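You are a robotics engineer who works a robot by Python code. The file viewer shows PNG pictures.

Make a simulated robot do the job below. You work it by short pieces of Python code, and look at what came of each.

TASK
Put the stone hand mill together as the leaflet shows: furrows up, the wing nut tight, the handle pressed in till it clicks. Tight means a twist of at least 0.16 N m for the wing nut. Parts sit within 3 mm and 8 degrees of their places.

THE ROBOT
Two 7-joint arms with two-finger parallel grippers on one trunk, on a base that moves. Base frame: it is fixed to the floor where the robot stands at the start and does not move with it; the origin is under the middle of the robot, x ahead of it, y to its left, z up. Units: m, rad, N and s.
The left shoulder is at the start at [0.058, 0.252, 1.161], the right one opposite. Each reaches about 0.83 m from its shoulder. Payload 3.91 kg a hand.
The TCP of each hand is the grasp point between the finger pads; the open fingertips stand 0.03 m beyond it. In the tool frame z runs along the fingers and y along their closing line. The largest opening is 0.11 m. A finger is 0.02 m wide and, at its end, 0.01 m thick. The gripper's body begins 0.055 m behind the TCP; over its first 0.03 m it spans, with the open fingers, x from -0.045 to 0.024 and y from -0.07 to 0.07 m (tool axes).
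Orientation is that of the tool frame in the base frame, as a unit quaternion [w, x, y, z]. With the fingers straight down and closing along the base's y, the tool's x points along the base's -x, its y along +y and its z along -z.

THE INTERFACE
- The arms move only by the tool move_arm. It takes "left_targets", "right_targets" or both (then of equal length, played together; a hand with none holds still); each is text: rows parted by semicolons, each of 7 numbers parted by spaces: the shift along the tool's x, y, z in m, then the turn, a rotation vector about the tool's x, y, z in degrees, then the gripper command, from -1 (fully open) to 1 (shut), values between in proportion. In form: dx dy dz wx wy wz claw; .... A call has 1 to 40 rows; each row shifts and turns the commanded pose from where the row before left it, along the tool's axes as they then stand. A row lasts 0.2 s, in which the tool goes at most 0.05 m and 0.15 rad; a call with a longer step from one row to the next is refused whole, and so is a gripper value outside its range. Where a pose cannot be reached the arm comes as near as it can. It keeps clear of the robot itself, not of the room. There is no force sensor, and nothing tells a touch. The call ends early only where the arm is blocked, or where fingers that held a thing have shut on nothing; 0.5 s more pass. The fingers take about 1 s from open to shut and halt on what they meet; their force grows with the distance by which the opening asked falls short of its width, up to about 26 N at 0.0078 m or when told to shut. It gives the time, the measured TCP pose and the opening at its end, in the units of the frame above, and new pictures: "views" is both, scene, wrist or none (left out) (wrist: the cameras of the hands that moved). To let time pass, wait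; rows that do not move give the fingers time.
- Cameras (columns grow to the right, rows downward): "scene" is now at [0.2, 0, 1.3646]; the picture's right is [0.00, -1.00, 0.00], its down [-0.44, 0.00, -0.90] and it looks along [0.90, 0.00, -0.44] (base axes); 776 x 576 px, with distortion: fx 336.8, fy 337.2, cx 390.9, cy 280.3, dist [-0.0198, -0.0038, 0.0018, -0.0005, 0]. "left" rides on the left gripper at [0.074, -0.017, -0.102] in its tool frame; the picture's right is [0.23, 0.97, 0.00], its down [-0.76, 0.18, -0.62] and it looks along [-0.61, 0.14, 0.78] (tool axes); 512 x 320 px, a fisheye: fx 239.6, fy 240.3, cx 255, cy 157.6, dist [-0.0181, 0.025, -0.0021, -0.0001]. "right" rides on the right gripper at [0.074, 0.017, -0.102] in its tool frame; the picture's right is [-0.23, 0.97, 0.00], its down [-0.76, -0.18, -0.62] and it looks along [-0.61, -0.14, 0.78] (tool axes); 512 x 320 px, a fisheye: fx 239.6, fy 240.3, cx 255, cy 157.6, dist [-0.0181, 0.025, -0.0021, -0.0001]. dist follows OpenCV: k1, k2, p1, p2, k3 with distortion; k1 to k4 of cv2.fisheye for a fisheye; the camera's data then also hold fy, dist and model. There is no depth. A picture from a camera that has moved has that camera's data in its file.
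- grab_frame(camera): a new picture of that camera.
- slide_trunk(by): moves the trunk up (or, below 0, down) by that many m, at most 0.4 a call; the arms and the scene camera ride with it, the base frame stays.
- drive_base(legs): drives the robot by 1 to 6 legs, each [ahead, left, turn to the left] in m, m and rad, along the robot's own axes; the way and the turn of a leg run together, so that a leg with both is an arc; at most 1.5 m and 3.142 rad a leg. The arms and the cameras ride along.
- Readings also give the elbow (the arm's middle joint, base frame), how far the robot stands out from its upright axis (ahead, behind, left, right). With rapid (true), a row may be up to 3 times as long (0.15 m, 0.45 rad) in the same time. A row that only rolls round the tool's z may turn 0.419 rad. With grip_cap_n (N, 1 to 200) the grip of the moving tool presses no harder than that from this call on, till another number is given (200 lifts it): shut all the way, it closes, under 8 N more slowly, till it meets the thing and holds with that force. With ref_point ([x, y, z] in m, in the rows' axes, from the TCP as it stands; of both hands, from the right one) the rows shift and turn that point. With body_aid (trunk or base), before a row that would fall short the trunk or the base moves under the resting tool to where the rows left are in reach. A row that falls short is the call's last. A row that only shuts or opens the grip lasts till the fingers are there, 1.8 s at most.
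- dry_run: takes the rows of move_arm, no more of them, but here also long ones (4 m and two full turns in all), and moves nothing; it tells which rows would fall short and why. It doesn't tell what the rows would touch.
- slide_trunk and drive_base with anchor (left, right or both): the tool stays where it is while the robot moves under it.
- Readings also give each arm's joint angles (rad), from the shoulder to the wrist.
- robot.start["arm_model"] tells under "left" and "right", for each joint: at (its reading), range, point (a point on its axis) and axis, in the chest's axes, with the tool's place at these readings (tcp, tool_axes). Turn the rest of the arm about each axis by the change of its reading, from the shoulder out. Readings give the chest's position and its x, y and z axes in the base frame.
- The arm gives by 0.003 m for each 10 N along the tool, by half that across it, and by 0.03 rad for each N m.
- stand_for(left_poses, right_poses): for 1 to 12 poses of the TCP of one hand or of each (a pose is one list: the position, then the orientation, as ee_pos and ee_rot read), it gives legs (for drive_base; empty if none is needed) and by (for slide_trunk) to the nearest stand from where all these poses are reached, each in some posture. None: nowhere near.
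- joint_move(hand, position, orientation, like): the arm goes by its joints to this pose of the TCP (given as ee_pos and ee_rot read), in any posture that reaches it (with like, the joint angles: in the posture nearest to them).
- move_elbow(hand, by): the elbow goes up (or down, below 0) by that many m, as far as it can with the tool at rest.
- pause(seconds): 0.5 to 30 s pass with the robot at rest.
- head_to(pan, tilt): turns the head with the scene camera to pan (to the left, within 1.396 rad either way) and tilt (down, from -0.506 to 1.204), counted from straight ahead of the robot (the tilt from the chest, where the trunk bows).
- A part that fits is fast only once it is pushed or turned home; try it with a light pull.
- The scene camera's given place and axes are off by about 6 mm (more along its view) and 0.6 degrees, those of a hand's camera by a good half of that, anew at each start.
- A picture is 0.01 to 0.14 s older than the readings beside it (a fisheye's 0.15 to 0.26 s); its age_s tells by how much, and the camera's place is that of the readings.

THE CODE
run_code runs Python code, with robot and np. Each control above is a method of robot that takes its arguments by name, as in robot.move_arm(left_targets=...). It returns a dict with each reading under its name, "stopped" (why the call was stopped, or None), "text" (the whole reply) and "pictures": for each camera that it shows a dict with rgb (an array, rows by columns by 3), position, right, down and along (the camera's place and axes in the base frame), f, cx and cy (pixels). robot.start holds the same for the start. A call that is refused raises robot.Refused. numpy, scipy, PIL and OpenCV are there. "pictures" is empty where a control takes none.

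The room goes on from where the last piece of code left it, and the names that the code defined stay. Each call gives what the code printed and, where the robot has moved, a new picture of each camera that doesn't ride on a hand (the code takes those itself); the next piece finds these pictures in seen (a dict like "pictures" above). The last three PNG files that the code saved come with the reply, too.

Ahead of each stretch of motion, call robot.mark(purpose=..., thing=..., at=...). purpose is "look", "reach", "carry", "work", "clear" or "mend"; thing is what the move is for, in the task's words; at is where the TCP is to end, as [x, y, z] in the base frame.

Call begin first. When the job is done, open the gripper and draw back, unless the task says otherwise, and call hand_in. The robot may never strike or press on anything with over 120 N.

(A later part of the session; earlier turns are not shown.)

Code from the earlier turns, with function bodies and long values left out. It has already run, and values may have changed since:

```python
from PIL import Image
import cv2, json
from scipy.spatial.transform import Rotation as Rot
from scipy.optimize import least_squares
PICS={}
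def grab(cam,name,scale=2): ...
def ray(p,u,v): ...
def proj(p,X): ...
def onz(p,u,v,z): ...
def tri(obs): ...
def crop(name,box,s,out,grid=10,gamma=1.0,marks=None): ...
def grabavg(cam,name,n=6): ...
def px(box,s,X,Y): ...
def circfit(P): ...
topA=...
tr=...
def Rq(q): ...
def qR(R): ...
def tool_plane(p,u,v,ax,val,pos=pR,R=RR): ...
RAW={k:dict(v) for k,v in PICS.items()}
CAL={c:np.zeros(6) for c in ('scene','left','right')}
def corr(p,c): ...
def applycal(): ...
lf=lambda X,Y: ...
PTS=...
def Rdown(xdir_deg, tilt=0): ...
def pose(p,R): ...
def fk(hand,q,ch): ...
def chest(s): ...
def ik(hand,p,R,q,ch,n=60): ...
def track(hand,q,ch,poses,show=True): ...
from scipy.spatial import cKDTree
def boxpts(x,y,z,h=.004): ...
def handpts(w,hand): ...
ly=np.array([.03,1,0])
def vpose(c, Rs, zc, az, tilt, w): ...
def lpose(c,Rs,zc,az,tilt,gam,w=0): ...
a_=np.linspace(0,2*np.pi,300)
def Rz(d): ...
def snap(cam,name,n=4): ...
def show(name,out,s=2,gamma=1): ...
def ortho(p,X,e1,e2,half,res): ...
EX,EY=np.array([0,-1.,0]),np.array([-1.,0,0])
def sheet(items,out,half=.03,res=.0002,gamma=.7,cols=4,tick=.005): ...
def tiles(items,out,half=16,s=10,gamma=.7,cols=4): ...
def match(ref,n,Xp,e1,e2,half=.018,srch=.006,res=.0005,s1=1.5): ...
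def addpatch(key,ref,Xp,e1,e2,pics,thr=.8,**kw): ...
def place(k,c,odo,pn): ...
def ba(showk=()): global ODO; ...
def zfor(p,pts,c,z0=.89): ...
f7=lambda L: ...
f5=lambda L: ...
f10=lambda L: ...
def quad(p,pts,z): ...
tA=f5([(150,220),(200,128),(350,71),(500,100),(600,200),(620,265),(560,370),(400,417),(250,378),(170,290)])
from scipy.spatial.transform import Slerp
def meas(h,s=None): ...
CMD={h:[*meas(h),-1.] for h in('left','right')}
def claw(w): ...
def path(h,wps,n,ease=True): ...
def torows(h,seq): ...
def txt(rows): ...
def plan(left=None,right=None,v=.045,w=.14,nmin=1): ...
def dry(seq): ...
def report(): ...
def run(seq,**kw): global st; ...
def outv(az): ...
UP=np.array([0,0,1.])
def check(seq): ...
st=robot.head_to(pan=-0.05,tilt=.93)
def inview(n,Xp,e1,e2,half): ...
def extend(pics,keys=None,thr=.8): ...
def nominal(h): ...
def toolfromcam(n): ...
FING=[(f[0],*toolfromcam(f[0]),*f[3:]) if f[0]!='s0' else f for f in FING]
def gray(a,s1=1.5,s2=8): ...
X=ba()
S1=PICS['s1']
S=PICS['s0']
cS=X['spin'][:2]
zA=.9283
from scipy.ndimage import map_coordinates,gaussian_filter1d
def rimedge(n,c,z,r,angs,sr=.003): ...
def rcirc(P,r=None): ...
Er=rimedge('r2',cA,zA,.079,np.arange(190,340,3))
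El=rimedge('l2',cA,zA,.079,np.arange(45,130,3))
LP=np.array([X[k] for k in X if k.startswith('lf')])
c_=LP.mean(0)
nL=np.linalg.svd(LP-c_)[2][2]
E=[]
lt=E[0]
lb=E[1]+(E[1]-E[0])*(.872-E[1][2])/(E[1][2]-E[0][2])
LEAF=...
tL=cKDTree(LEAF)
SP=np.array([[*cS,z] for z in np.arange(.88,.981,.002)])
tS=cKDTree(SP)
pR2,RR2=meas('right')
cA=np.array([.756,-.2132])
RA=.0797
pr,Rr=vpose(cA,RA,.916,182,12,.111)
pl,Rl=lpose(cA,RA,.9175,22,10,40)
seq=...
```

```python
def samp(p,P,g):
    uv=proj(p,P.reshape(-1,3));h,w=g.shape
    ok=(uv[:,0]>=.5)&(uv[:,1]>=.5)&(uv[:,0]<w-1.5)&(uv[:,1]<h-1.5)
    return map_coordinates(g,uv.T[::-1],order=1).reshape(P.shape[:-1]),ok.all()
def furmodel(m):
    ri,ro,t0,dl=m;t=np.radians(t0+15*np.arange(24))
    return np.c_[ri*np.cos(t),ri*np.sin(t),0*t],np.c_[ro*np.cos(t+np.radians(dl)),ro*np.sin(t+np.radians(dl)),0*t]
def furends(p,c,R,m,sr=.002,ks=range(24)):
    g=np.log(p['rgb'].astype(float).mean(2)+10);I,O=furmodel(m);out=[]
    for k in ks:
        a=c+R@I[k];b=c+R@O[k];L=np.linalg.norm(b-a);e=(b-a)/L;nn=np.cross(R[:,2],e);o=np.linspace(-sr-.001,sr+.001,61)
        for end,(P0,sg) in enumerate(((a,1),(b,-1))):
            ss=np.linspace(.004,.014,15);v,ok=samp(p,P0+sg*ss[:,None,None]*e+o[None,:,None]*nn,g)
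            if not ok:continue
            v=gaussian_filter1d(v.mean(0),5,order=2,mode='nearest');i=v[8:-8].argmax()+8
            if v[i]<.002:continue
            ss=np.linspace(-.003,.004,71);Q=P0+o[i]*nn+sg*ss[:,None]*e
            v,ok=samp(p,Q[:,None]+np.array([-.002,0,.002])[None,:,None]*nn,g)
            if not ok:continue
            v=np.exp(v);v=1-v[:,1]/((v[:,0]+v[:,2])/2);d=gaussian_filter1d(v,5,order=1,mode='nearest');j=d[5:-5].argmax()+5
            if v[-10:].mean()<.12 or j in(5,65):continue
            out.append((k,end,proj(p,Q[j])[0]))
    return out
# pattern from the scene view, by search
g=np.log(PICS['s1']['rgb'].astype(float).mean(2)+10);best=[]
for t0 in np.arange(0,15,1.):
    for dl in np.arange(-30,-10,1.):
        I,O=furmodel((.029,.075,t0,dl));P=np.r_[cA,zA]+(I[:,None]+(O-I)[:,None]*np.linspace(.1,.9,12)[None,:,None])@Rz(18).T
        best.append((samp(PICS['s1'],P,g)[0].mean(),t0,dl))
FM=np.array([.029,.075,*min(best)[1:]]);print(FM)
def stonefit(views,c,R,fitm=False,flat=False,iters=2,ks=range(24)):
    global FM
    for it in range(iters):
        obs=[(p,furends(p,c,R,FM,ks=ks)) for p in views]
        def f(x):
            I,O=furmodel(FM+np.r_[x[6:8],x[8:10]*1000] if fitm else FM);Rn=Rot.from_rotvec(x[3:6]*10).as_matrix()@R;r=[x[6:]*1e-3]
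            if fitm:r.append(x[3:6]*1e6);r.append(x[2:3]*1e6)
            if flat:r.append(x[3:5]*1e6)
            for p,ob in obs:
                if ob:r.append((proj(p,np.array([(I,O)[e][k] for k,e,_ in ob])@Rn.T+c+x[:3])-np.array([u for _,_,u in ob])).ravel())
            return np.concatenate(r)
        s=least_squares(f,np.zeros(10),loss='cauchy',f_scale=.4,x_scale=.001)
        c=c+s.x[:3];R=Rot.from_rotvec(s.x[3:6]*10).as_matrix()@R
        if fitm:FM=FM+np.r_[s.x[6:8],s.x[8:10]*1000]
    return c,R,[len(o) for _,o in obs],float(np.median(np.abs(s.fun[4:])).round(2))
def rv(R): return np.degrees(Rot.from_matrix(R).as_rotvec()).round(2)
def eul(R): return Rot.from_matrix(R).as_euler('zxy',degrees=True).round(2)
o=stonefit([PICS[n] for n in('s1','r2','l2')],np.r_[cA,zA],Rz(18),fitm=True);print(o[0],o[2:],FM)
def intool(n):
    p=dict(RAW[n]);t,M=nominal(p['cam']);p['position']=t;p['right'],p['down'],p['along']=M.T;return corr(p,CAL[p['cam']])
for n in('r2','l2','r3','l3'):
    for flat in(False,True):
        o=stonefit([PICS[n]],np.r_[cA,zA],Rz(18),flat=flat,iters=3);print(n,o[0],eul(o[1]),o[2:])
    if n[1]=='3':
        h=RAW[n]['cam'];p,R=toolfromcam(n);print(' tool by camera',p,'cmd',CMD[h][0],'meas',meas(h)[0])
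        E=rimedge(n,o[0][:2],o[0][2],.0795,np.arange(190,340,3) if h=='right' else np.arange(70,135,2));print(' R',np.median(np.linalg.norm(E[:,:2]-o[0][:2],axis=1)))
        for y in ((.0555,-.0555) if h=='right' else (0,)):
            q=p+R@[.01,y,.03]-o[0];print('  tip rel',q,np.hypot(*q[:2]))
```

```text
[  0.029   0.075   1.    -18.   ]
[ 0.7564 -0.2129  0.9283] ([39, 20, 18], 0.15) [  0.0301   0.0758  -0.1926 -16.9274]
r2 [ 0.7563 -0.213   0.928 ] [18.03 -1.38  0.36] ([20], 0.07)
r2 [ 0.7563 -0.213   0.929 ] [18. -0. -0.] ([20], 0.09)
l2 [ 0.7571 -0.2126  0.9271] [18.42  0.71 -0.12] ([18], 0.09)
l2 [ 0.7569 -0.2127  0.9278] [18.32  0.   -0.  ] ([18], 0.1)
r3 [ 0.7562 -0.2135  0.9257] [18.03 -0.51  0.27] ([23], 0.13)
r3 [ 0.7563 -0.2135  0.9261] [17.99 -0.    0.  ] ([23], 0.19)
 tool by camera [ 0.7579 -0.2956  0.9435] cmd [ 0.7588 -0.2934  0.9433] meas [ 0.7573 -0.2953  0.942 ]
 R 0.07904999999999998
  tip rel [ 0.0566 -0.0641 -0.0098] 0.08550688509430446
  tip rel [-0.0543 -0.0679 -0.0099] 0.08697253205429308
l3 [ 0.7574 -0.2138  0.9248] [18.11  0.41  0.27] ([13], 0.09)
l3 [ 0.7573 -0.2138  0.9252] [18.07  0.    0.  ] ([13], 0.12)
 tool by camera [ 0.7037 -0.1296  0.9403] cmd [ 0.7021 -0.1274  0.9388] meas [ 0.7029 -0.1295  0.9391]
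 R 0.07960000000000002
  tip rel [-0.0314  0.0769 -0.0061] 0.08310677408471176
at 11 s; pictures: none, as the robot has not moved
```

```python
robot.mark(purpose='reach',thing='bed stone (furrowed stone)',at=[float(v) for v in pr])
L0=CMD['left'][0]-.0035*outv(22)-.004*UP;R0=CMD['right'][0]-.009*outv(182)+[.0012,0,-.002]
sq=outv(20)
seq={'left':[(L0+.001*sq,Rl,1),(L0-.002*sq,Rl,1),(L0-.004*sq,Rl,1),(L0-.006*sq,Rl,1)],'right':[(R0-.002*sq,Rr,-1),(R0+.002*sq,Rr,-1),(R0+.004*sq,Rr,-1),(R0+.006*sq,Rr,-1)]}
run(seq)
snap('scene','s4');snap('right','r4');snap('left','l4')
def held(tag,c,Rs):
    res={}
    for n in('r'+tag,'l'+tag):
        h=RAW[n]['cam'];o=stonefit([PICS[n]],c,Rs,iters=4);p,R=toolfromcam(n);res[h]=o
        print(n,o[0],eul(o[1]),o[2:],'tool-cmd',((p-CMD[h][0])*1000).round(1),'in tool',R.T@(o[0]-p))
        for y in ((.0555,-.0555) if h=='right' else (0,)):
            q=o[1].T@(p+R@[.01,y,.03]-o[0]);print('  tip r,z',np.hypot(*q[:2]).round(4),q[2].round(4))
    return res
H4=held('4',np.r_[cA,.926],Rz(18))
def pair(tag,out,s=1.5,gamma=.7):
    a=np.hstack([PICS[h+tag]['rgb'] for h in'lr']);a=(255*(a/255.)**gamma).astype(np.uint8);im=Image.fromarray(a);im.resize((int(im.width*s),int(im.height*s)),Image.LANCZOS).save(out)
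pair('4','a.png')
```

```text
left [ 0.7041 -0.1311  0.9355] err mm [-1.3  5.2  0.7] deg [0.7  0.13 0.6 ] w 0.0 q [1.946, 0.169, -1.756, 1.618, -2.361, 1.391, 0.272]
right [ 0.7574 -0.2851  0.9416] err mm [-0.2 -6.4  0.3] deg [-0.71 -0.14  0.02] w 0.1102 q [2.023, 0.487, -1.723, 1.204, -1.356, 1.314, -0.838]
t 11.5 chest [0.1678, -0.1678, 1.169] stopped None ["left joints allow a turn about the tool's z of: [3.665, -3.142]", "right joints allow a turn about the tool's z of: [4.014, -2.094]"]
r4 [ 0.7564 -0.2123  0.9276] [18.16 -1.11  0.17] ([23], 0.2) tool-cmd [ 1.1 -6.7  0.2] in tool [0.0692 0.0004 0.0276]
  tip r,z 0.0796 -0.0145
  tip r,z 0.08 -0.0151
l4 [ 0.7572 -0.2126  0.9263] [18.46  0.68  0.24] ([14], 0.1) tool-cmd [-0.5  4.2 -1.1] in tool [ 0.0902 -0.009   0.0322]
  tip r,z 0.0794 -0.0149
at 12 s; pictures: scene, a.png
```

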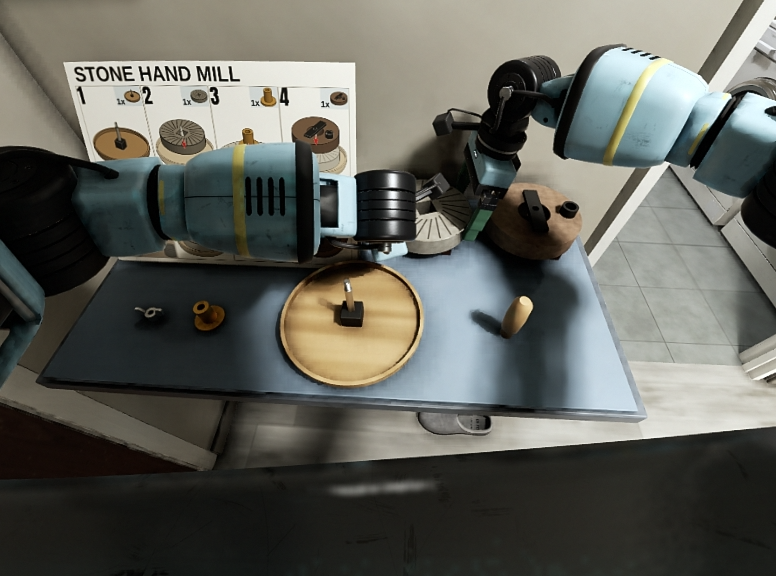

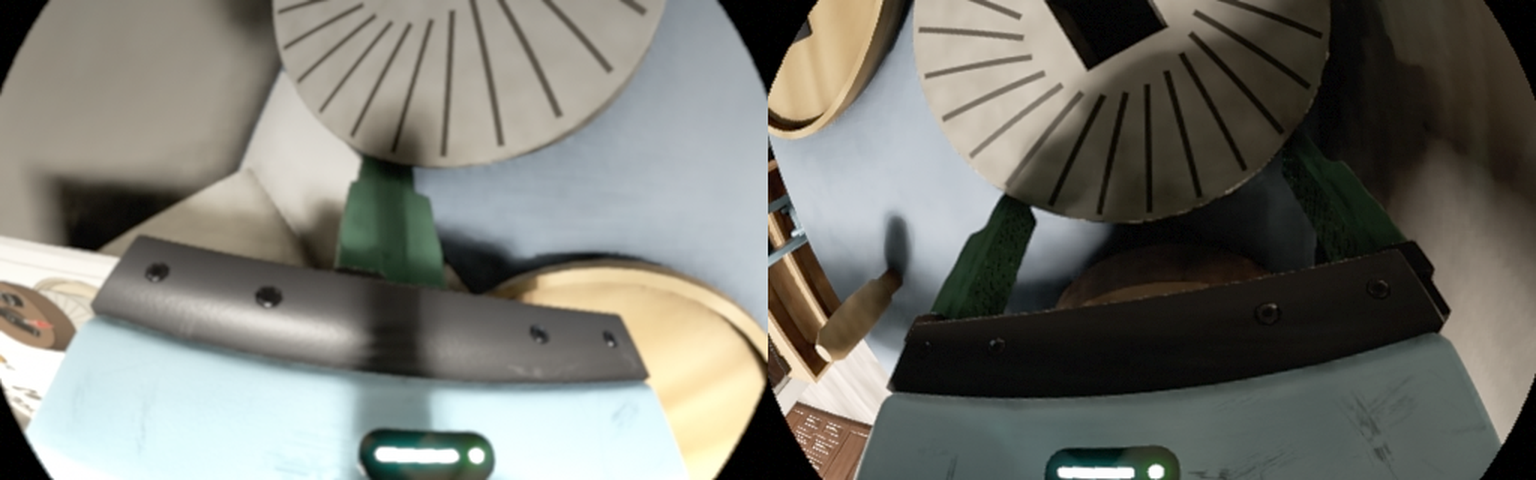

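```python
robot.mark(purpose='carry',thing='bed stone (furrowed stone)',at=[.534,-.171,.937])
L0,R0=CMD['left'][0].copy(),CMD['right'][0].copy()
seq={'left':[(L0-.0007*sq+UP*z,Rl,1) for z in(.003,.009,.015)],'right':[(R0+.0007*sq+UP*z,Rr,-1) for z in(.003,.009,.015)]}
run(seq)
snap('scene','s5');snap('right','r5');snap('left','l5')
H5=held('5',np.r_[cA,.939],Rz(18));pair('5','a.png')
crop('s5',(380,150,520,280),7,'c.png',gamma=.6,grid=0)
```

```text
left [ 0.7059 -0.1331  0.9478] err mm [ 0.2  3.8 -2. ] deg [0.77 0.3  0.8 ] w 0.0 q [1.967, 0.169, -1.737, 1.625, -2.334, 1.412, 0.258]
right [ 0.7593 -0.2861  0.9505] err mm [ 1.9 -8.  -5.8] deg [-1.29  0.   -0.69] w 0.1103 q [2.04, 0.483, -1.719, 1.206, -1.354, 1.337, -0.817]
t 12.6 chest [0.1673, -0.167, 1.1683] stopped None ["left joints allow a turn about the tool's z of: [3.665, -3.142]", "right joints allow a turn about the tool's z of: [4.014, -2.094]"]
r5 [ 0.7577 -0.2127  0.9287] [17.45 -1.41  0.21] ([25], 0.14) tool-cmd [ 1.7 -7.5 -4.6] in tool [0.0675 0.0004 0.0359]
  tip r,z 0.0796 -0.0059
  tip r,z 0.0802 -0.0063
l5 [ 0.7536 -0.2121  0.9033] [19.08  9.13 20.22] ([6], 0.08) tool-cmd [ 0.7  3.3 -3.3] in tool [0.0829 0.017  0.0558]
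  tip r,z 0.0792 0.0002
at 13 s; pictures: scene, a.png, c.png
```

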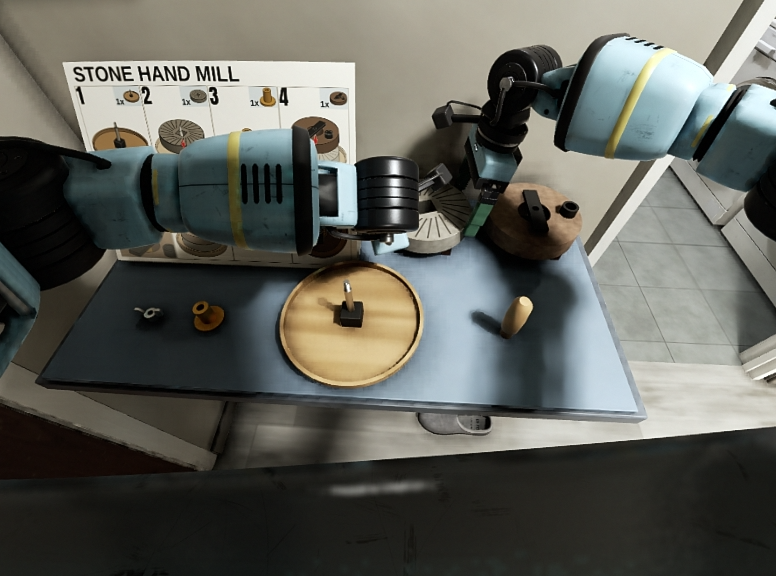

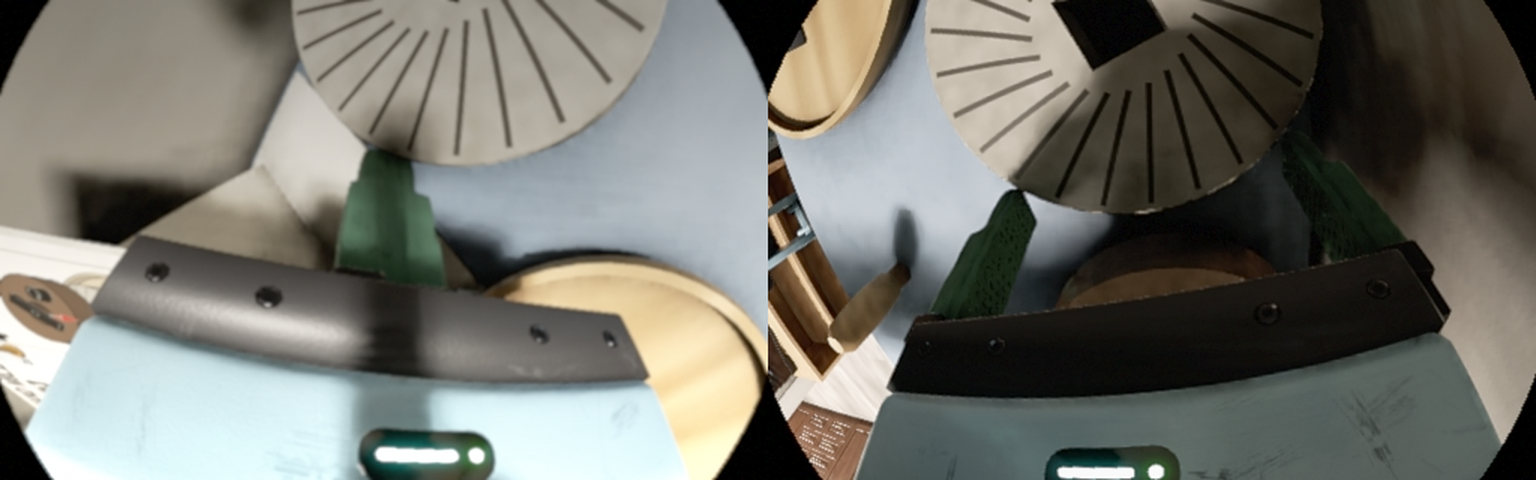

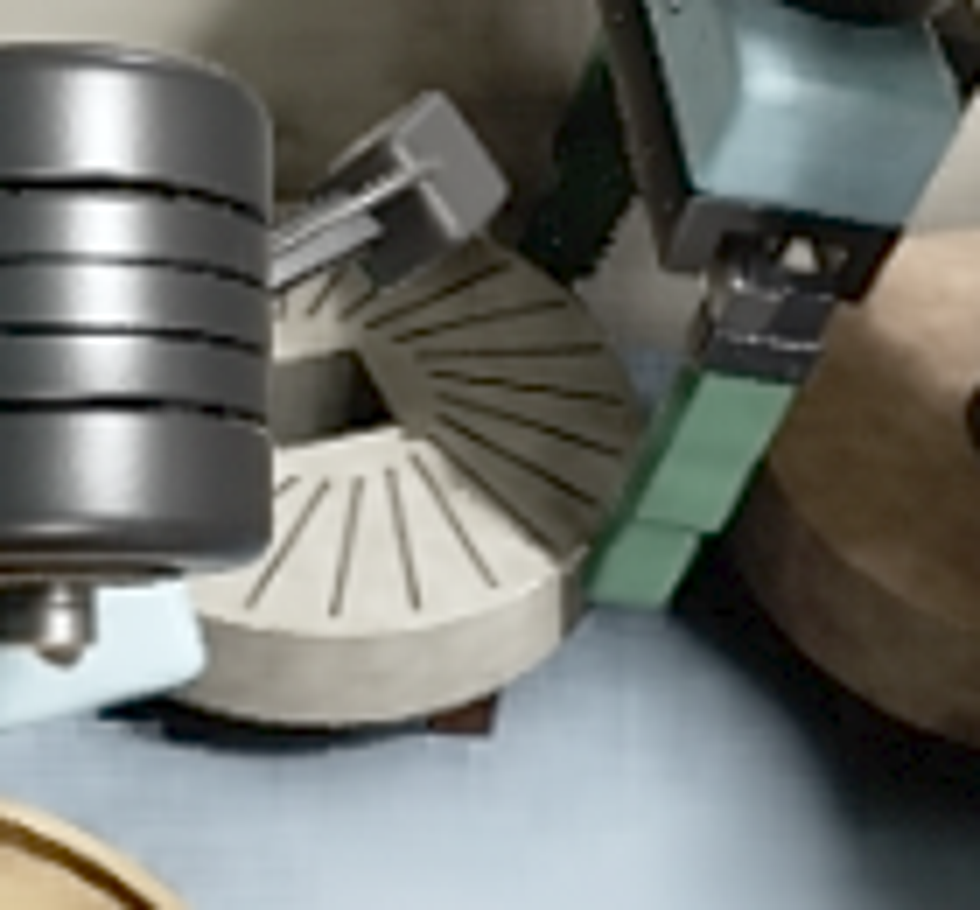

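```python
snap('scene','s5b');snap('right','r5b');snap('left','l5b')
H5=held('5',np.r_[cA,.927],Rz(18));H5=held('5b',np.r_[cA,.927],Rz(18))
for n in('s2','s3','s4','s5','s5b'):
    o=stonefit([PICS[n]],np.r_[cA,zA],Rz(18),ks=range(11,22),iters=3)
    s_,uv=match('s2',n,np.array([.70,-.403,.933]),EX,EY);s2_,uv2=match('s2',n,np.array([.725,-.245,zA]),EX,EY)
    print(n,o[0],eul(o[1]),o[2:],RAW[n]['position'],uv,uv2,None if uv2 is None else uv2-uv)
# joint-level picture of the give
for h,Fd in(('left',outv(20)),('right',-outv(20))):
    P,R,pts,axs=fk(h,st[h+'_joint angles'],chest(st));J=np.r_[np.cross(axs,P-pts).T,axs.T]
    pc=P+R@[.01,0,.03];pc2=pc if h=='left' else np.r_[cA,pc[2]]
    print(h,'lever side',(np.cross(axs,pc2-pts)@Fd).round(3),'lever down',(np.cross(axs,pc-pts)@-UP).round(3));print(J.round(2))
```

```text
r5 [ 0.7578 -0.2127  0.9287] [17.44 -1.41  0.23] ([25], 0.15) tool-cmd [ 1.7 -7.5 -4.6] in tool [0.0675 0.0004 0.0358]
  tip r,z 0.0796 -0.0059
  tip r,z 0.0802 -0.0063
l5 [ 0.7582 -0.2139  0.9281] [17.48 -0.41  0.23] ([16], 0.11) tool-cmd [ 0.7  3.3 -3.3] in tool [ 0.0888 -0.0017  0.0399]
  tip r,z 0.0794 -0.0026
r5b [ 0.7578 -0.2127  0.9287] [17.44 -1.35  0.25] ([25], 0.14) tool-cmd [ 1.7 -7.5 -4.6] in tool [0.0675 0.0004 0.0358]
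  tip r,z 0.0796 -0.0058
  tip r,z 0.0802 -0.0063
l5b [ 0.7582 -0.2139  0.9281] [17.49 -0.38  0.28] ([16], 0.1) tool-cmd [ 0.7  3.3 -3.3] in tool [ 0.0888 -0.0017  0.0398]
  tip r,z 0.0794 -0.0027
s2 [ 0.7585 -0.2128  0.9259] [18.39 -0.45  0.16] ([15], 0.13) [ 0.3084 -0.1595  1.322 ] [542.9742 230.2107] [444.5498 219.7794] [-98.4244 -10.4313]
Traceback (most recent call last):
  File "code31", line 7, in <module>
    print(n,o[0],eul(o[1]),o[2:],RAW[n]['position'],uv,uv2,None if uv2 is None else uv2-uv)
                                                                                    ~~~^~~
TypeError: unsupported operand type(s) for -: 'float' and 'NoneType'
at 13 s; pictures: none, as the robot has not moved
```

```python
for n in('s2','s3','s4','s5','s5b'):
    p=dict(PICS['s2']);p['rgb']=PICS[n]['rgb'];PICS['tmp']=p
    o=stonefit([p],np.r_[cA,zA],Rz(18),ks=range(11,22),iters=3)
    out=[]
    for Xp in([.72,-.403,.936],[.725,-.245,zA],[.755,-.27,zA],[.70,-.21,zA],X['bush']):
        s_,uv=match('s2','tmp',np.array(Xp),EX,EY,half=.022);out.append(None if uv is None else (uv-proj(p,Xp)[0]).round(2))
    print(n,o[0],eul(o[1]),o[2:],RAW[n]['position'],out)
for h,Fd in(('left',outv(20)),('right',-outv(20))):
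    P,R,pts,axs=fk(h,st[h+'_joint angles'],chest(st));J=np.r_[np.cross(axs,P-pts).T,axs.T]
    pc=P+R@[.01,0,.03];pc2=pc if h=='left' else np.r_[cA,pc[2]]
    print(h,'lever side',(np.cross(axs,pc2-pts)@Fd).round(3),'lever down',(np.cross(axs,pc-pts)@-UP).round(3));print(J.round(2))
a=np.hstack([PICS[n]['rgb'][170:270,385:495] for n in('s3','s4','s5')]);Image.fromarray((255*(a/255.)**.6).astype(np.uint8)).resize((1650,500),Image.BICUBIC).save('a.png')
```

```text
s2 [ 0.7585 -0.2128  0.9259] [18.39 -0.45  0.16] ([15], 0.13) [ 0.3084 -0.1595  1.322 ] [None, array([-0., -0.]), array([-0.01, -0.  ]), array([ 0., -0.]), array([-0.,  0.])]
s3 [ 0.7615 -0.2145  0.9241] [17.53 -0.06 -0.74] ([16], 0.12) [ 0.3085 -0.1595  1.322 ] [None, array([ 0.03, -0.03]), array([-0.01, -0.05]), array([ 0.07, -0.1 ]), array([-0.02, -0.01])]
s4 [ 0.7537 -0.2128  0.931 ] [17.79  0.14  0.03] ([17], 0.15) [ 0.3077 -0.1594  1.3221] [None, array([ 0.11, -0.17]), array([-0.2 , -0.13]), None, array([ 0.31, -0.26])]
s5 [ 0.7603 -0.2129  0.9266] [18.21  0.38 -0.  ] ([17], 0.13) [ 0.3089 -0.1598  1.3219] [None, array([-0.2 , -0.89]), array([-0.45, -0.82]), None, array([-0.25,  0.11])]
s5b [ 0.7596 -0.213   0.9272] [17.92 -0.01 -0.04] ([17], 0.12) [ 0.3089 -0.1598  1.3219] [None, array([-0.2 , -0.89]), array([-0.46, -0.83]), None, array([-0.25,  0.11])]
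left lever side [-0.061  0.458 -0.219 -0.124  0.049  0.211  0.   ] lever down [-0.541  0.008 -0.359  0.016  0.143 -0.004 -0.006]
[[ 0.21  0.22  0.06 -0.3  -0.14 -0.02 -0.  ]
 [ 0.02  0.55 -0.19 -0.22 -0.01  0.19  0.  ]
 [ 0.52 -0.01  0.35 -0.01 -0.12  0.01  0.  ]
 [ 0.08  0.03 -0.97 -0.07 -0.19  0.76 -0.65]
 [-1.    0.   -0.25  0.16  0.97  0.03 -0.1 ]
 [-0.    1.    0.03 -0.98  0.17  0.65  0.76]]
right lever side [ 0.062  0.576 -0.195 -0.333 -0.188  0.085  0.021] lever down [-0.561 -0.004 -0.349  0.027 -0.036  0.034  0.   ]
[[ 0.21  0.13  0.08 -0.26 -0.13 -0.14  0.  ]
 [ 0.02 -0.54  0.21  0.23  0.13 -0.13  0.  ]
 [ 0.56  0.    0.34 -0.03  0.03 -0.02  0.  ]
 [ 0.08  0.04  0.92  0.02  0.69 -0.7  -0.01]
 [-1.    0.   -0.39  0.13  0.71  0.7   0.18]
 [-0.   -1.    0.04  0.99 -0.11  0.14 -0.98]]
at 13 s; pictures: a.png
```

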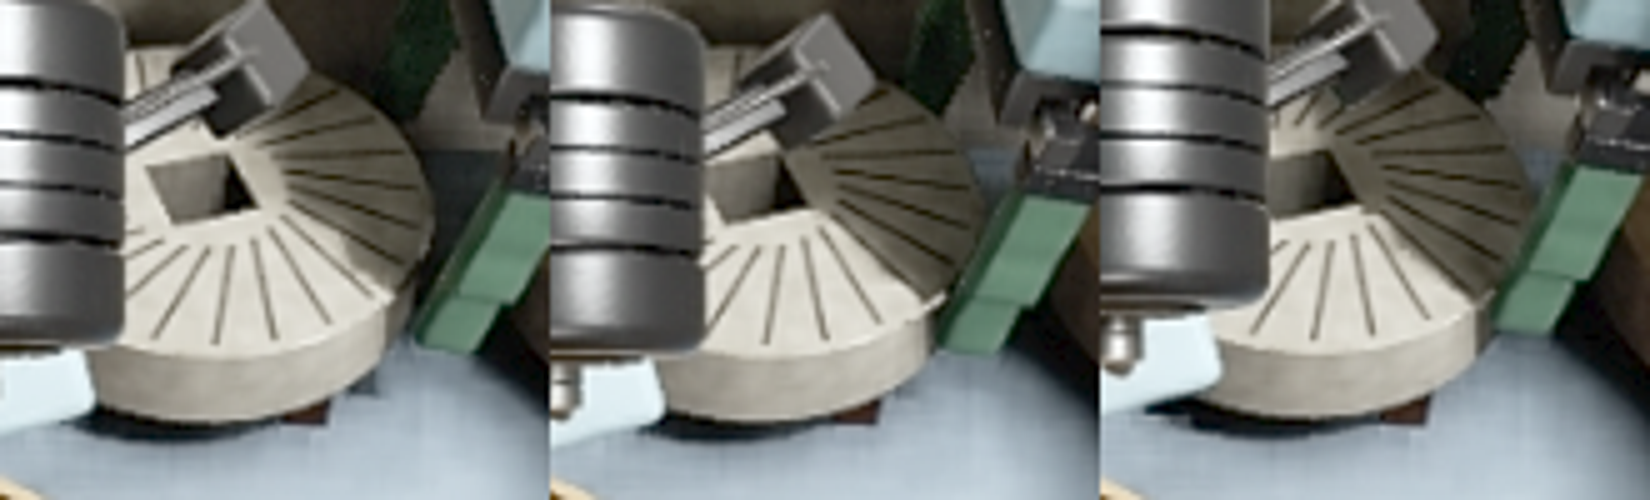

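```python
robot.mark(purpose='mend',thing='bed stone (furrowed stone)',at=[.759,-.285,.943])
Lc=L0+.0055*sq+[.001,0,.0035];Rc=R0-.0055*sq+[.001,0,.0015]   # just-touching poses
seq={'left':[(Lc+.001*sq+UP*.006,Rl,1),(Lc+.001*sq,Rl,1)]+[(Lc-d*sq,Rl,1) for d in(.002,.006,.010,.014)],
     'right':[(Rc-.001*sq+UP*.006,Rr,-1),(Rc-.001*sq,Rr,-1)]+[(Rc+d*1.22*outv(14),Rr,-1) for d in(.002,.006,.010,.014)]}
run(seq)
snap('scene','s6');snap('right','r6');snap('left','l6')
H6=held('6',np.r_[cA,.927]+[.0015,0,0],Rz(17.5));pair('6','a.png')
```

```text
left [ 0.7064 -0.1332  0.9371] err mm [-2.9 11.1 -1.2] deg [1.86 0.5  2.  ] w 0.0 q [1.948, 0.148, -1.751, 1.587, -2.346, 1.417, 0.262]
right [ 0.7595 -0.2841  0.9453] err mm [  3.1 -16.8   2.5] deg [-2.1  -0.45 -1.15] w 0.1103 q [2.028, 0.471, -1.721, 1.192, -1.372, 1.332, -0.808]
t 14.1 chest [0.1651, -0.1682, 1.168] stopped None ["left joints allow a turn about the tool's z of: [3.665, -3.142]", "right joints allow a turn about the tool's z of: [4.014, -2.094]"]
r6 [ 0.7586 -0.2114  0.9268] [16.58 -1.07  0.16] ([25], 0.17) tool-cmd [  2.8 -16.6   1.3] in tool [0.0685 0.0005 0.0294]
  tip r,z 0.0795 -0.0113
  tip r,z 0.0801 -0.0121
l6 [ 0.7598 -0.2126  0.9264] [17.62  0.67  0.49] ([14], 0.13) tool-cmd [-1.7 11.1 -2. ] in tool [ 0.09   -0.0071  0.0314]
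  tip r,z 0.0793 -0.0129
at 14 s; pictures: scene, a.png
```

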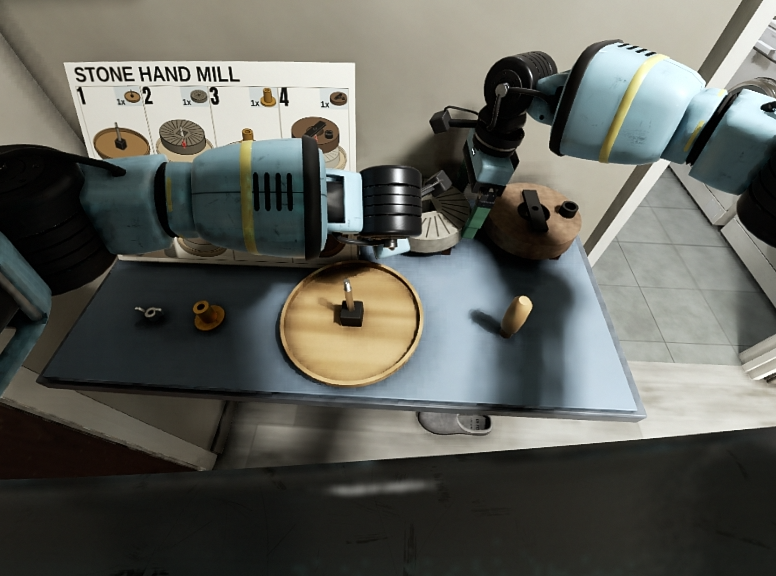

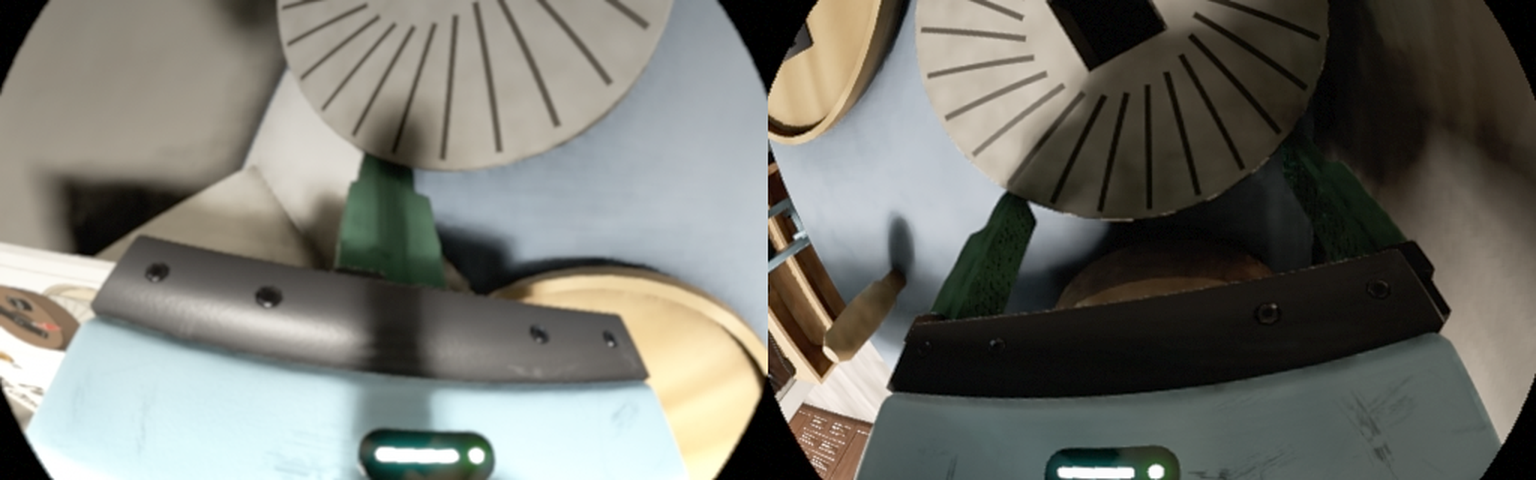

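```python
robot.mark(purpose='carry',thing='bed stone (furrowed stone)',at=[.534,-.171,.937])
L0,R0=CMD['left'][0].copy(),CMD['right'][0].copy();C6={h:list(v) for h,v in CMD.items()}
seq={'left':[(L0+UP*z,Rl,1) for z in(.004,.010,.015)],'right':[(R0+UP*z,Rr,-1) for z in(.004,.010,.015)]}
run(seq)
snap('scene','s7');snap('right','r7');snap('left','l7');C7={h:list(v) for h,v in CMD.items()}
H7=held('7',np.array([.759,-.212,.933]),Rz(17));pair('7','a.png')
a=np.hstack([PICS[n]['rgb'][170:270,385:495] for n in('s6','s7')]);Image.fromarray((255*(a/255.)**.6).astype(np.uint8)).resize((1100,500),Image.BICUBIC).save('b.png')
```

```text
left [ 0.7088 -0.1335  0.95  ] err mm [-0.5 10.8 -3.3] deg [1.98 0.68 2.05] w 0.0 q [1.97, 0.152, -1.733, 1.593, -2.32, 1.435, 0.243]
right [ 0.7632 -0.2819  0.9509] err mm [  6.8 -14.6  -6.9] deg [-2.5  -0.12 -2.09] w 0.1103 q [2.042, 0.468, -1.721, 1.194, -1.372, 1.344, -0.784]
t 15.2 chest [0.1685, -0.1672, 1.1694] stopped None ["left joints allow a turn about the tool's z of: [3.491, -3.142]", "right joints allow a turn about the tool's z of: [4.014, -2.094]"]
r7 [ 0.763  -0.2086  0.931 ] [15.62 -3.36 -0.06] ([24], 0.18) tool-cmd [  5.9 -13.9  -7.4] in tool [0.0685 0.0005 0.0309]
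  tip r,z 0.0794 -0.0119
  tip r,z 0.0801 -0.012
l7 [ 0.7642 -0.2114  0.9292] [15.76 -2.17  0.21] ([17], 0.1) tool-cmd [ 1.3 11.  -4.9] in tool [ 0.0884 -0.003   0.039 ]
  tip r,z 0.079 0.0
at 15 s; pictures: scene, a.png, b.png
```

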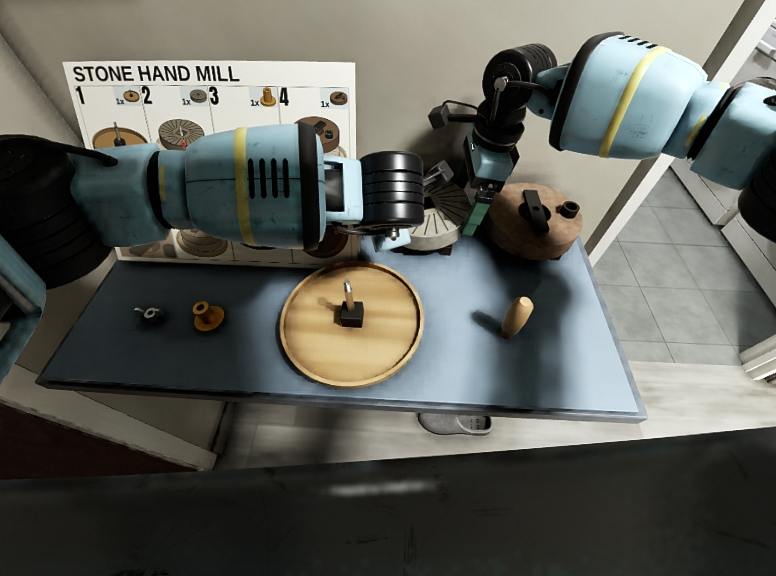

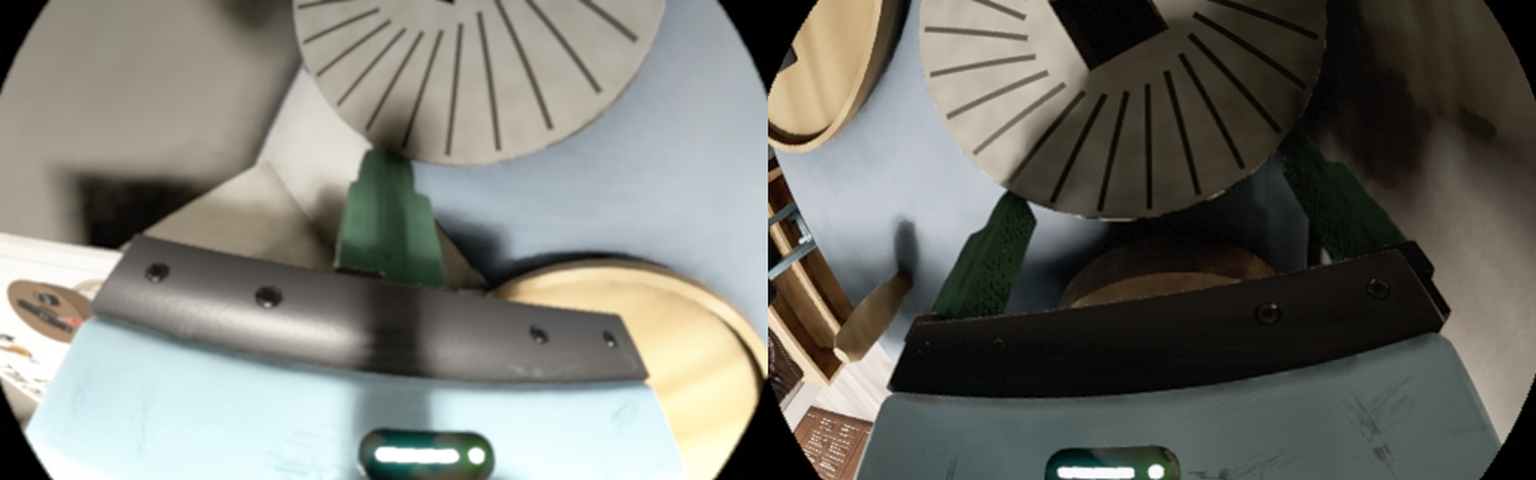

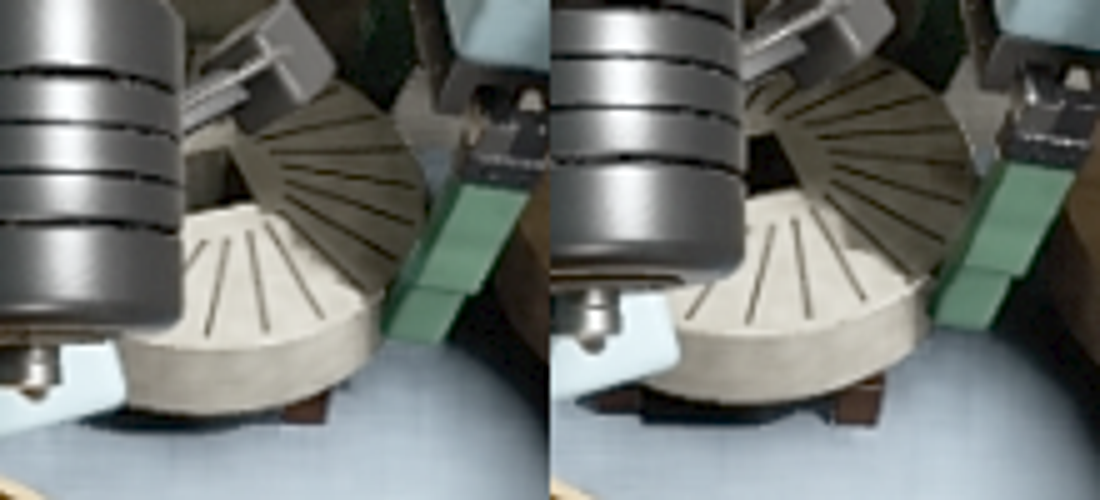

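```python
def handpts(w,hand,parts=False):
    P={}
    for s in(1,-1):
        P[s]=np.concatenate([boxpts((-.01,.01),(s*w/2,s*(w/2+.01)),(.003,.03),.003),boxpts((-.01,.01),(s*w/2,s*(w/2+.015)),(-.045,.003)),boxpts((-.012,.012),(s*w/2,s*(w/2+.016)),(-.075,-.04))])
    a=np.linspace(0,2*np.pi,30)
    P['b']=np.concatenate([boxpts((-.03,.024),(-.06,.06),(-.11,-.055),.005),boxpts((-.045,0),(-.035,.035),(-.11,-.055),.005)]+[np.c_[.045*np.cos(a),.045*np.sin(a),a*0+z] for z in np.arange(-.24,-.11,.008)])
    cy=-.019 if hand=='left' else .019
    P['c']=np.concatenate([boxpts((.062,.10),(cy-.018,cy+.018),(-.13,-.092),.005),boxpts((.02,.07),(cy-.015,cy+.005),(-.14,-.11),.005)])
    return P if parts else np.concatenate(list(P.values()))
def lpad(c,Rs,zc,az,tilt,gam,roll,w):
    out=outv(az);R=Rot.from_rotvec(-out*np.radians(gam)).as_matrix()@Rdown(az-90,tilt)
    s=-np.sign(R[2,1])   # the lower finger
    R=R@Rz(s*roll)
    return np.r_[c[:2],zc]+out*Rs-R@[.01,s*w/2,.03],R,s
cA=np.array([.762,-.211]);zA=.9268
pr,Rr_=vpose(cA,RA,zA-.012,182,10,.111);tH=cKDTree(handpts(.11,'right')@Rr_.T+pr)
RIM=np.concatenate([np.c_[cA[0]+r*np.cos(a_),cA[1]+r*np.sin(a_),a_*0+zA-.034+.010] for r in(.098,.101,.104)]);tR=cKDTree(RIM)
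tC=cKDTree([[*cA,z] for z in np.arange(zA,zA+.058,.002)])
print('az tl gm roll w: leaflet, spindle, rim, other hand, seated spindle, far finger over top, normal in tool')
for az in(10,15,20):
  for tl in(12,20):
    for gm in(32,40):
      for roll in(45,55):
        w=.045;p,R,s=lpad(cA,RA,zA-.012,az,tl,gm,roll,w);P=handpts(w,'left',True);W=np.concatenate(list(P.values()))@R.T+p
        print(az,tl,gm,roll,':',round(tL.query(W)[0].min()*1000),round(tS.query(W)[0].min()*1000-5),round(tR.query(W)[0].min()*1000),round(tH.query(W)[0].min()*1000),round(tC.query(W)[0].min()*1000-5),round(((P[-s]@R.T+p)[:,2].min()-zA)*1000),(R.T@-outv(az)).round(2),s)
```

```text
az tl gm roll w: leaflet, spindle, rim, other hand, seated spindle, far finger over top, normal in tool
10 12 32 45 : 0 85 11 35 42 10 [ 0.69 -0.69  0.21] 1.0
10 12 32 55 : 0 87 12 35 34 8 [ 0.56 -0.8   0.21] 1.0
10 12 40 45 : 1 69 11 44 40 14 [ 0.69 -0.69  0.21] 1.0
10 12 40 55 : 1 72 12 42 32 10 [ 0.56 -0.8   0.21] 1.0
10 20 32 45 : 0 85 9 44 45 14 [ 0.66 -0.66  0.34] 1.0
10 20 32 55 : 0 89 11 46 37 12 [ 0.54 -0.77  0.34] 1.0
10 20 40 45 : 1 71 10 53 43 17 [ 0.66 -0.66  0.34] 1.0
10 20 40 55 : 1 72 11 53 35 14 [ 0.54 -0.77  0.34] 1.0
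15 12 32 45 : 1 78 11 35 42 10 [ 0.69 -0.69  0.21] 1.0
15 12 32 55 : 1 79 12 36 34 8 [ 0.56 -0.8   0.21] 1.0
15 12 40 45 : 4 63 11 44 40 14 [ 0.69 -0.69  0.21] 1.0
15 12 40 55 : 4 64 12 42 32 10 [ 0.56 -0.8   0.21] 1.0
15 20 32 45 : 0 74 9 45 45 14 [ 0.66 -0.66  0.34] 1.0
15 20 32 55 : 1 76 11 46 37 12 [ 0.54 -0.77  0.34] 1.0
15 20 40 45 : 1 60 10 54 43 17 [ 0.66 -0.66  0.34] 1.0
15 20 40 55 : 1 63 11 53 35 14 [ 0.54 -0.77  0.34] 1.0
20 12 32 45 : 2 74 11 36 42 10 [ 0.69 -0.69  0.21] 1.0
20 12 32 55 : 4 73 12 36 34 8 [ 0.56 -0.8   0.21] 1.0
20 12 40 45 : 9 61 11 45 40 14 [ 0.69 -0.69  0.21] 1.0
20 12 40 55 : 9 60 12 43 32 10 [ 0.56 -0.8   0.21] 1.0
20 20 32 45 : 1 65 9 45 45 14 [ 0.66 -0.66  0.34] 1.0
20 20 32 55 : 1 66 11 47 37 12 [ 0.54 -0.77  0.34] 1.0
20 20 40 45 : 3 52 10 54 43 17 [ 0.66 -0.66  0.34] 1.0
20 20 40 55 : 2 53 11 54 35 14 [ 0.54 -0.77  0.34] 1.0
at 15 s; pictures: none, as the robot has not moved
```

```python
for az in(20,23,26):
  for gm in(42,46,50):
    for w in(.036,.045):
        tl=14;roll=50;p,R,s=lpad(cA,RA,zA-.012,az,tl,gm,roll,w);P=handpts(w,'left',True);W=np.concatenate(list(P.values()))@R.T+p
        p2,R2,_=lpad(cS,RA,.91,az-17,tl,gm,roll,w)
        q=track('left',st['left_joint angles'],chest(st),[('a',p,R),('b',p+.11*UP,R),('c',p2+.11*UP,R2)],show=False);q2=track('left',q,chest(st),[('d',p2,R2)],show=False)
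        print(az,gm,w,':',round(tL.query(W)[0].min()*1000),round(tL.query(np.r_[P[1],P[-1]]@R.T+p)[0].min()*1000),round(tS.query(W)[0].min()*1000-5),round(tR.query(W)[0].min()*1000),round(tH.query(W)[0].min()*1000),round(((P[-s]@R.T+p)[:,2].min()-zA)*1000),'wrist',fk('left',track('left',st['left_joint angles'],chest(st),[('a',p,R)],show=False),chest(st))[2][5].round(3),q.round(2)[3:5],q2.round(2)[3:5])
```

```text
20 42 0.036 : 8 8 51 11 53 8 wrist [ 0.597 -0.137  1.088] [ 2.48 -2.18] [ 2.45 -2.61]
20 42 0.045 : 8 8 55 11 49 14 wrist [ 0.6  -0.14  1.09] [ 2.47 -2.17] [ 2.44 -2.6 ]
20 46 0.036 : 9 9 48 11 57 9 wrist [ 0.586 -0.141  1.078] [ 2.51 -2.29] [ 2.48 -2.73]
20 46 0.045 : 9 9 51 11 53 15 wrist [ 0.588 -0.144  1.081] [ 2.51 -2.28] [ 2.47 -2.72]
20 50 0.036 : 10 10 42 11 62 10 wrist [ 0.576 -0.145  1.068] [ 2.51 -2.41] [ 2.5  -2.85]
20 50 0.045 : 10 10 47 11 58 16 wrist [ 0.578 -0.148  1.071] [ 2.51 -2.39] [ 2.49 -2.83]
23 42 0.036 : 11 11 51 11 54 8 wrist [ 0.593 -0.146  1.088] [ 2.5  -2.18] [ 2.46 -2.61]
23 42 0.045 : 11 11 55 11 49 14 wrist [ 0.596 -0.148  1.09 ] [ 2.49 -2.17] [ 2.46 -2.6 ]
23 46 0.036 : 12 12 47 11 58 9 wrist [ 0.583 -0.15   1.078] [ 2.51 -2.29] [ 2.49 -2.72]
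23 46 0.045 : 12 12 51 11 53 15 wrist [ 0.585 -0.153  1.081] [ 2.51 -2.27] [ 2.48 -2.71]
23 50 0.036 : 13 13 44 11 62 10 wrist [ 0.572 -0.155  1.068] [ 2.51 -2.39] [ 2.51 -2.83]
23 50 0.045 : 13 13 47 11 58 16 wrist [ 0.575 -0.157  1.071] [ 2.51 -2.38] [ 2.5  -2.82]
26 42 0.036 : 14 14 51 11 54 8 wrist [ 0.59  -0.155  1.088] [ 2.51 -2.18] [ 2.47 -2.61]
26 42 0.045 : 14 14 55 11 50 14 wrist [ 0.593 -0.157  1.09 ] [ 2.49 -2.17] [ 2.47 -2.59]
26 46 0.036 : 15 15 46 11 56 9 wrist [ 0.58  -0.16   1.078] [ 2.51 -2.28] [ 2.5  -2.71]
26 46 0.045 : 15 15 50 11 53 15 wrist [ 0.582 -0.162  1.081] [ 2.51 -2.27] [ 2.49 -2.69]
26 50 0.036 : 15 15 42 11 59 10 wrist [ 0.57  -0.165  1.068] [ 2.51 -2.38] [ 2.51 -2.8 ]
26 50 0.045 : 15 15 46 11 56 16 wrist [ 0.572 -0.167  1.071] [ 2.51 -2.36] [ 2.51 -2.79]
at 15 s; pictures: none, as the robot has not moved
```

```python
LW=.042;LAZ=24
def stonedist(W,c,z):
    dr=np.hypot(*(W[:,:2]-c[:2]).T)-RA;dz=W[:,2]-z
    return (np.hypot(np.maximum(dr,0),np.maximum(dz,0))+np.minimum(np.maximum(dr,dz),0)).min()
pl2,Rl2,sL=lpad(cA,RA,zA-.013,LAZ,14,40,50,LW)
Rc2=Rc+[.004,.002,0];Lc2=Lc+[.004,.002,0]
sl=Slerp([0,1],Rot.from_matrix([Rl,Rl2]))
pA=Lc2+.003*sq+UP*.012;pB=pl2+.004*outv(LAZ)
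LS=[(L0+UP*.013,Rl,1),(L0+UP*.011,Rl,1),((L0+Lc2)/2+UP*.011,Rl,1),(pA,Rl,1)]
for t,hz in zip(np.arange(1,7)/6,(.008,.013,.015,.016,.015,.011)):LS.append((pA+(pB-pA)*t+UP*hz,sl(t).as_matrix(),1+(claw(LW)-1)*min(1,t*1.2)))
LS+=[(pB+UP*.004,Rl2,claw(LW)),(pB,Rl2,claw(LW))]
RS=[(R0+UP*.008,Rr,-1),(R0+UP*.002,Rr,-1),((R0+Rc2)/2,Rr,-1)]+[(Rc2-.001*outv(2),Rr,-1)]*(len(LS)-3)
for p,R,g in LS:
    W=handpts((1-g)*.055,'left')@R.T+p;print(round(tL.query(W)[0].min()*1000),round(stonedist(W,cA,zA)*1000,1),round(tS.query(W)[0].min()*1000-5))
seq={'left':LS,'right':RS};print(np.radians(np.linalg.norm(torows('left',LS)[:,3:6],axis=1)).max());dry(seq)
```

```text
28 -4.1 47
28 -5.7 47
20 -5.1 41
10 4.3 33
13 3.8 37
17 4.6 43
16 4.9 50
13 5.1 55
10 4.6 57
8 4.0 56
8 4.0 54
8 4.0 53
0.1412939373867409
every row is in reach
at 15 s; pictures: scene
```

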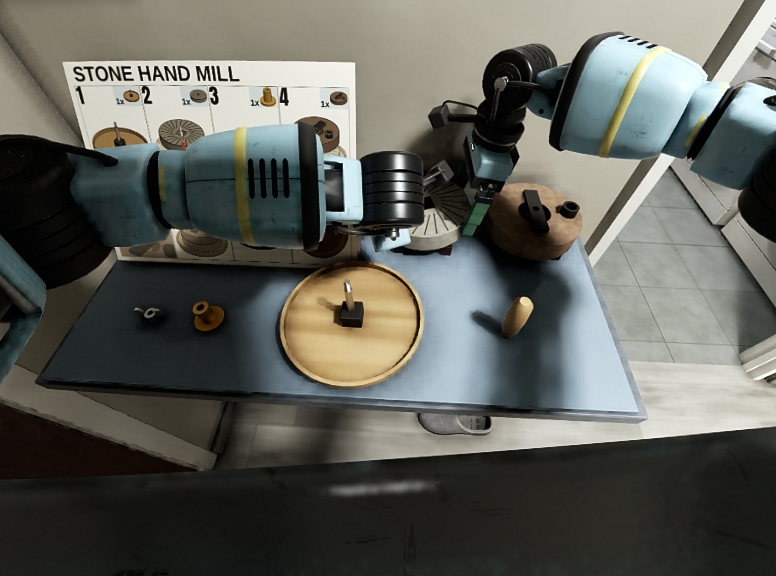

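```python
robot.mark(purpose='mend',thing='bed stone (furrowed stone)',at=[float(v) for v in pl2])
run(seq)
snap('scene','s8');snap('right','r8');snap('left','l8');C8={h:list(v) for h,v in CMD.items()}
def held(tag,c,Rs):
    res={}
    for n in('r'+tag,'l'+tag):
        h=RAW[n]['cam'];o=stonefit([PICS[n]],c,Rs,iters=4);p,R=toolfromcam(n);res[h]=o
        print(n,o[0],eul(o[1]),o[2:],'tool-cmd',((p-CMD[h][0])*1000).round(1),rv(R@CMD[h][1].T),'in tool',R.T@(o[0]-p))
        for y in ((.0555,-.0555) if h=='right' else (st['left_gripper_width']/2,)):
            q=o[1].T@(p+R@[.01,y,.03]-o[0]);print('  tip r,z',np.hypot(*q[:2]).round(4),q[2].round(4),'at',p+R@[.01,y,.03])
    return res
H8=held('8',np.r_[cA,.927],Rz(16));pair('8','a.png')
```

```text
left [ 0.7247 -0.1388  0.952 ] err mm [-0.5 -0.7  0.5] deg [-0.1   0.21 -0.19] w 0.0419 q [2.094, 0.141, -1.895, 1.567, -2.241, 1.197, -0.536]
right [ 0.7651 -0.2857  0.9429] err mm [ 0.6 -2.8  0.1] deg [-0.22 -0.11 -0.22] w 0.1102 q [2.009, 0.473, -1.702, 1.164, -1.354, 1.321, -0.857]
t 17.9 chest [0.1666, -0.1681, 1.1688] stopped None ["left joints allow a turn about the tool's z of: [2.793, -4.014]", "right joints allow a turn about the tool's z of: [4.189, -2.094]"]
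r8 [ 0.7633 -0.211   0.9273] [16.21 -0.83  0.24] ([25], 0.18) tool-cmd [ 1.  -1.5  0.1] [-0.3  -0.08 -0.18] in tool [0.0687 0.0001 0.0302]
  tip r,z 0.0798 -0.0122 at [ 0.8206 -0.2667  0.9156]
  tip r,z 0.0798 -0.0129 at [ 0.7097 -0.2703  0.9155]
l8 [ 0.7637 -0.2131  0.9247] [16.39 -0.   -0.22] ([25], 0.11) tool-cmd [ 1.2 -3.3  0.3] [-0.05  0.18 -0.3 ] in tool [ 0.0566 -0.047   0.043 ]
  tip r,z 0.0828 -0.0105 at [ 0.7291 -0.1379  0.9141]
at 18 s; pictures: scene, a.png
```

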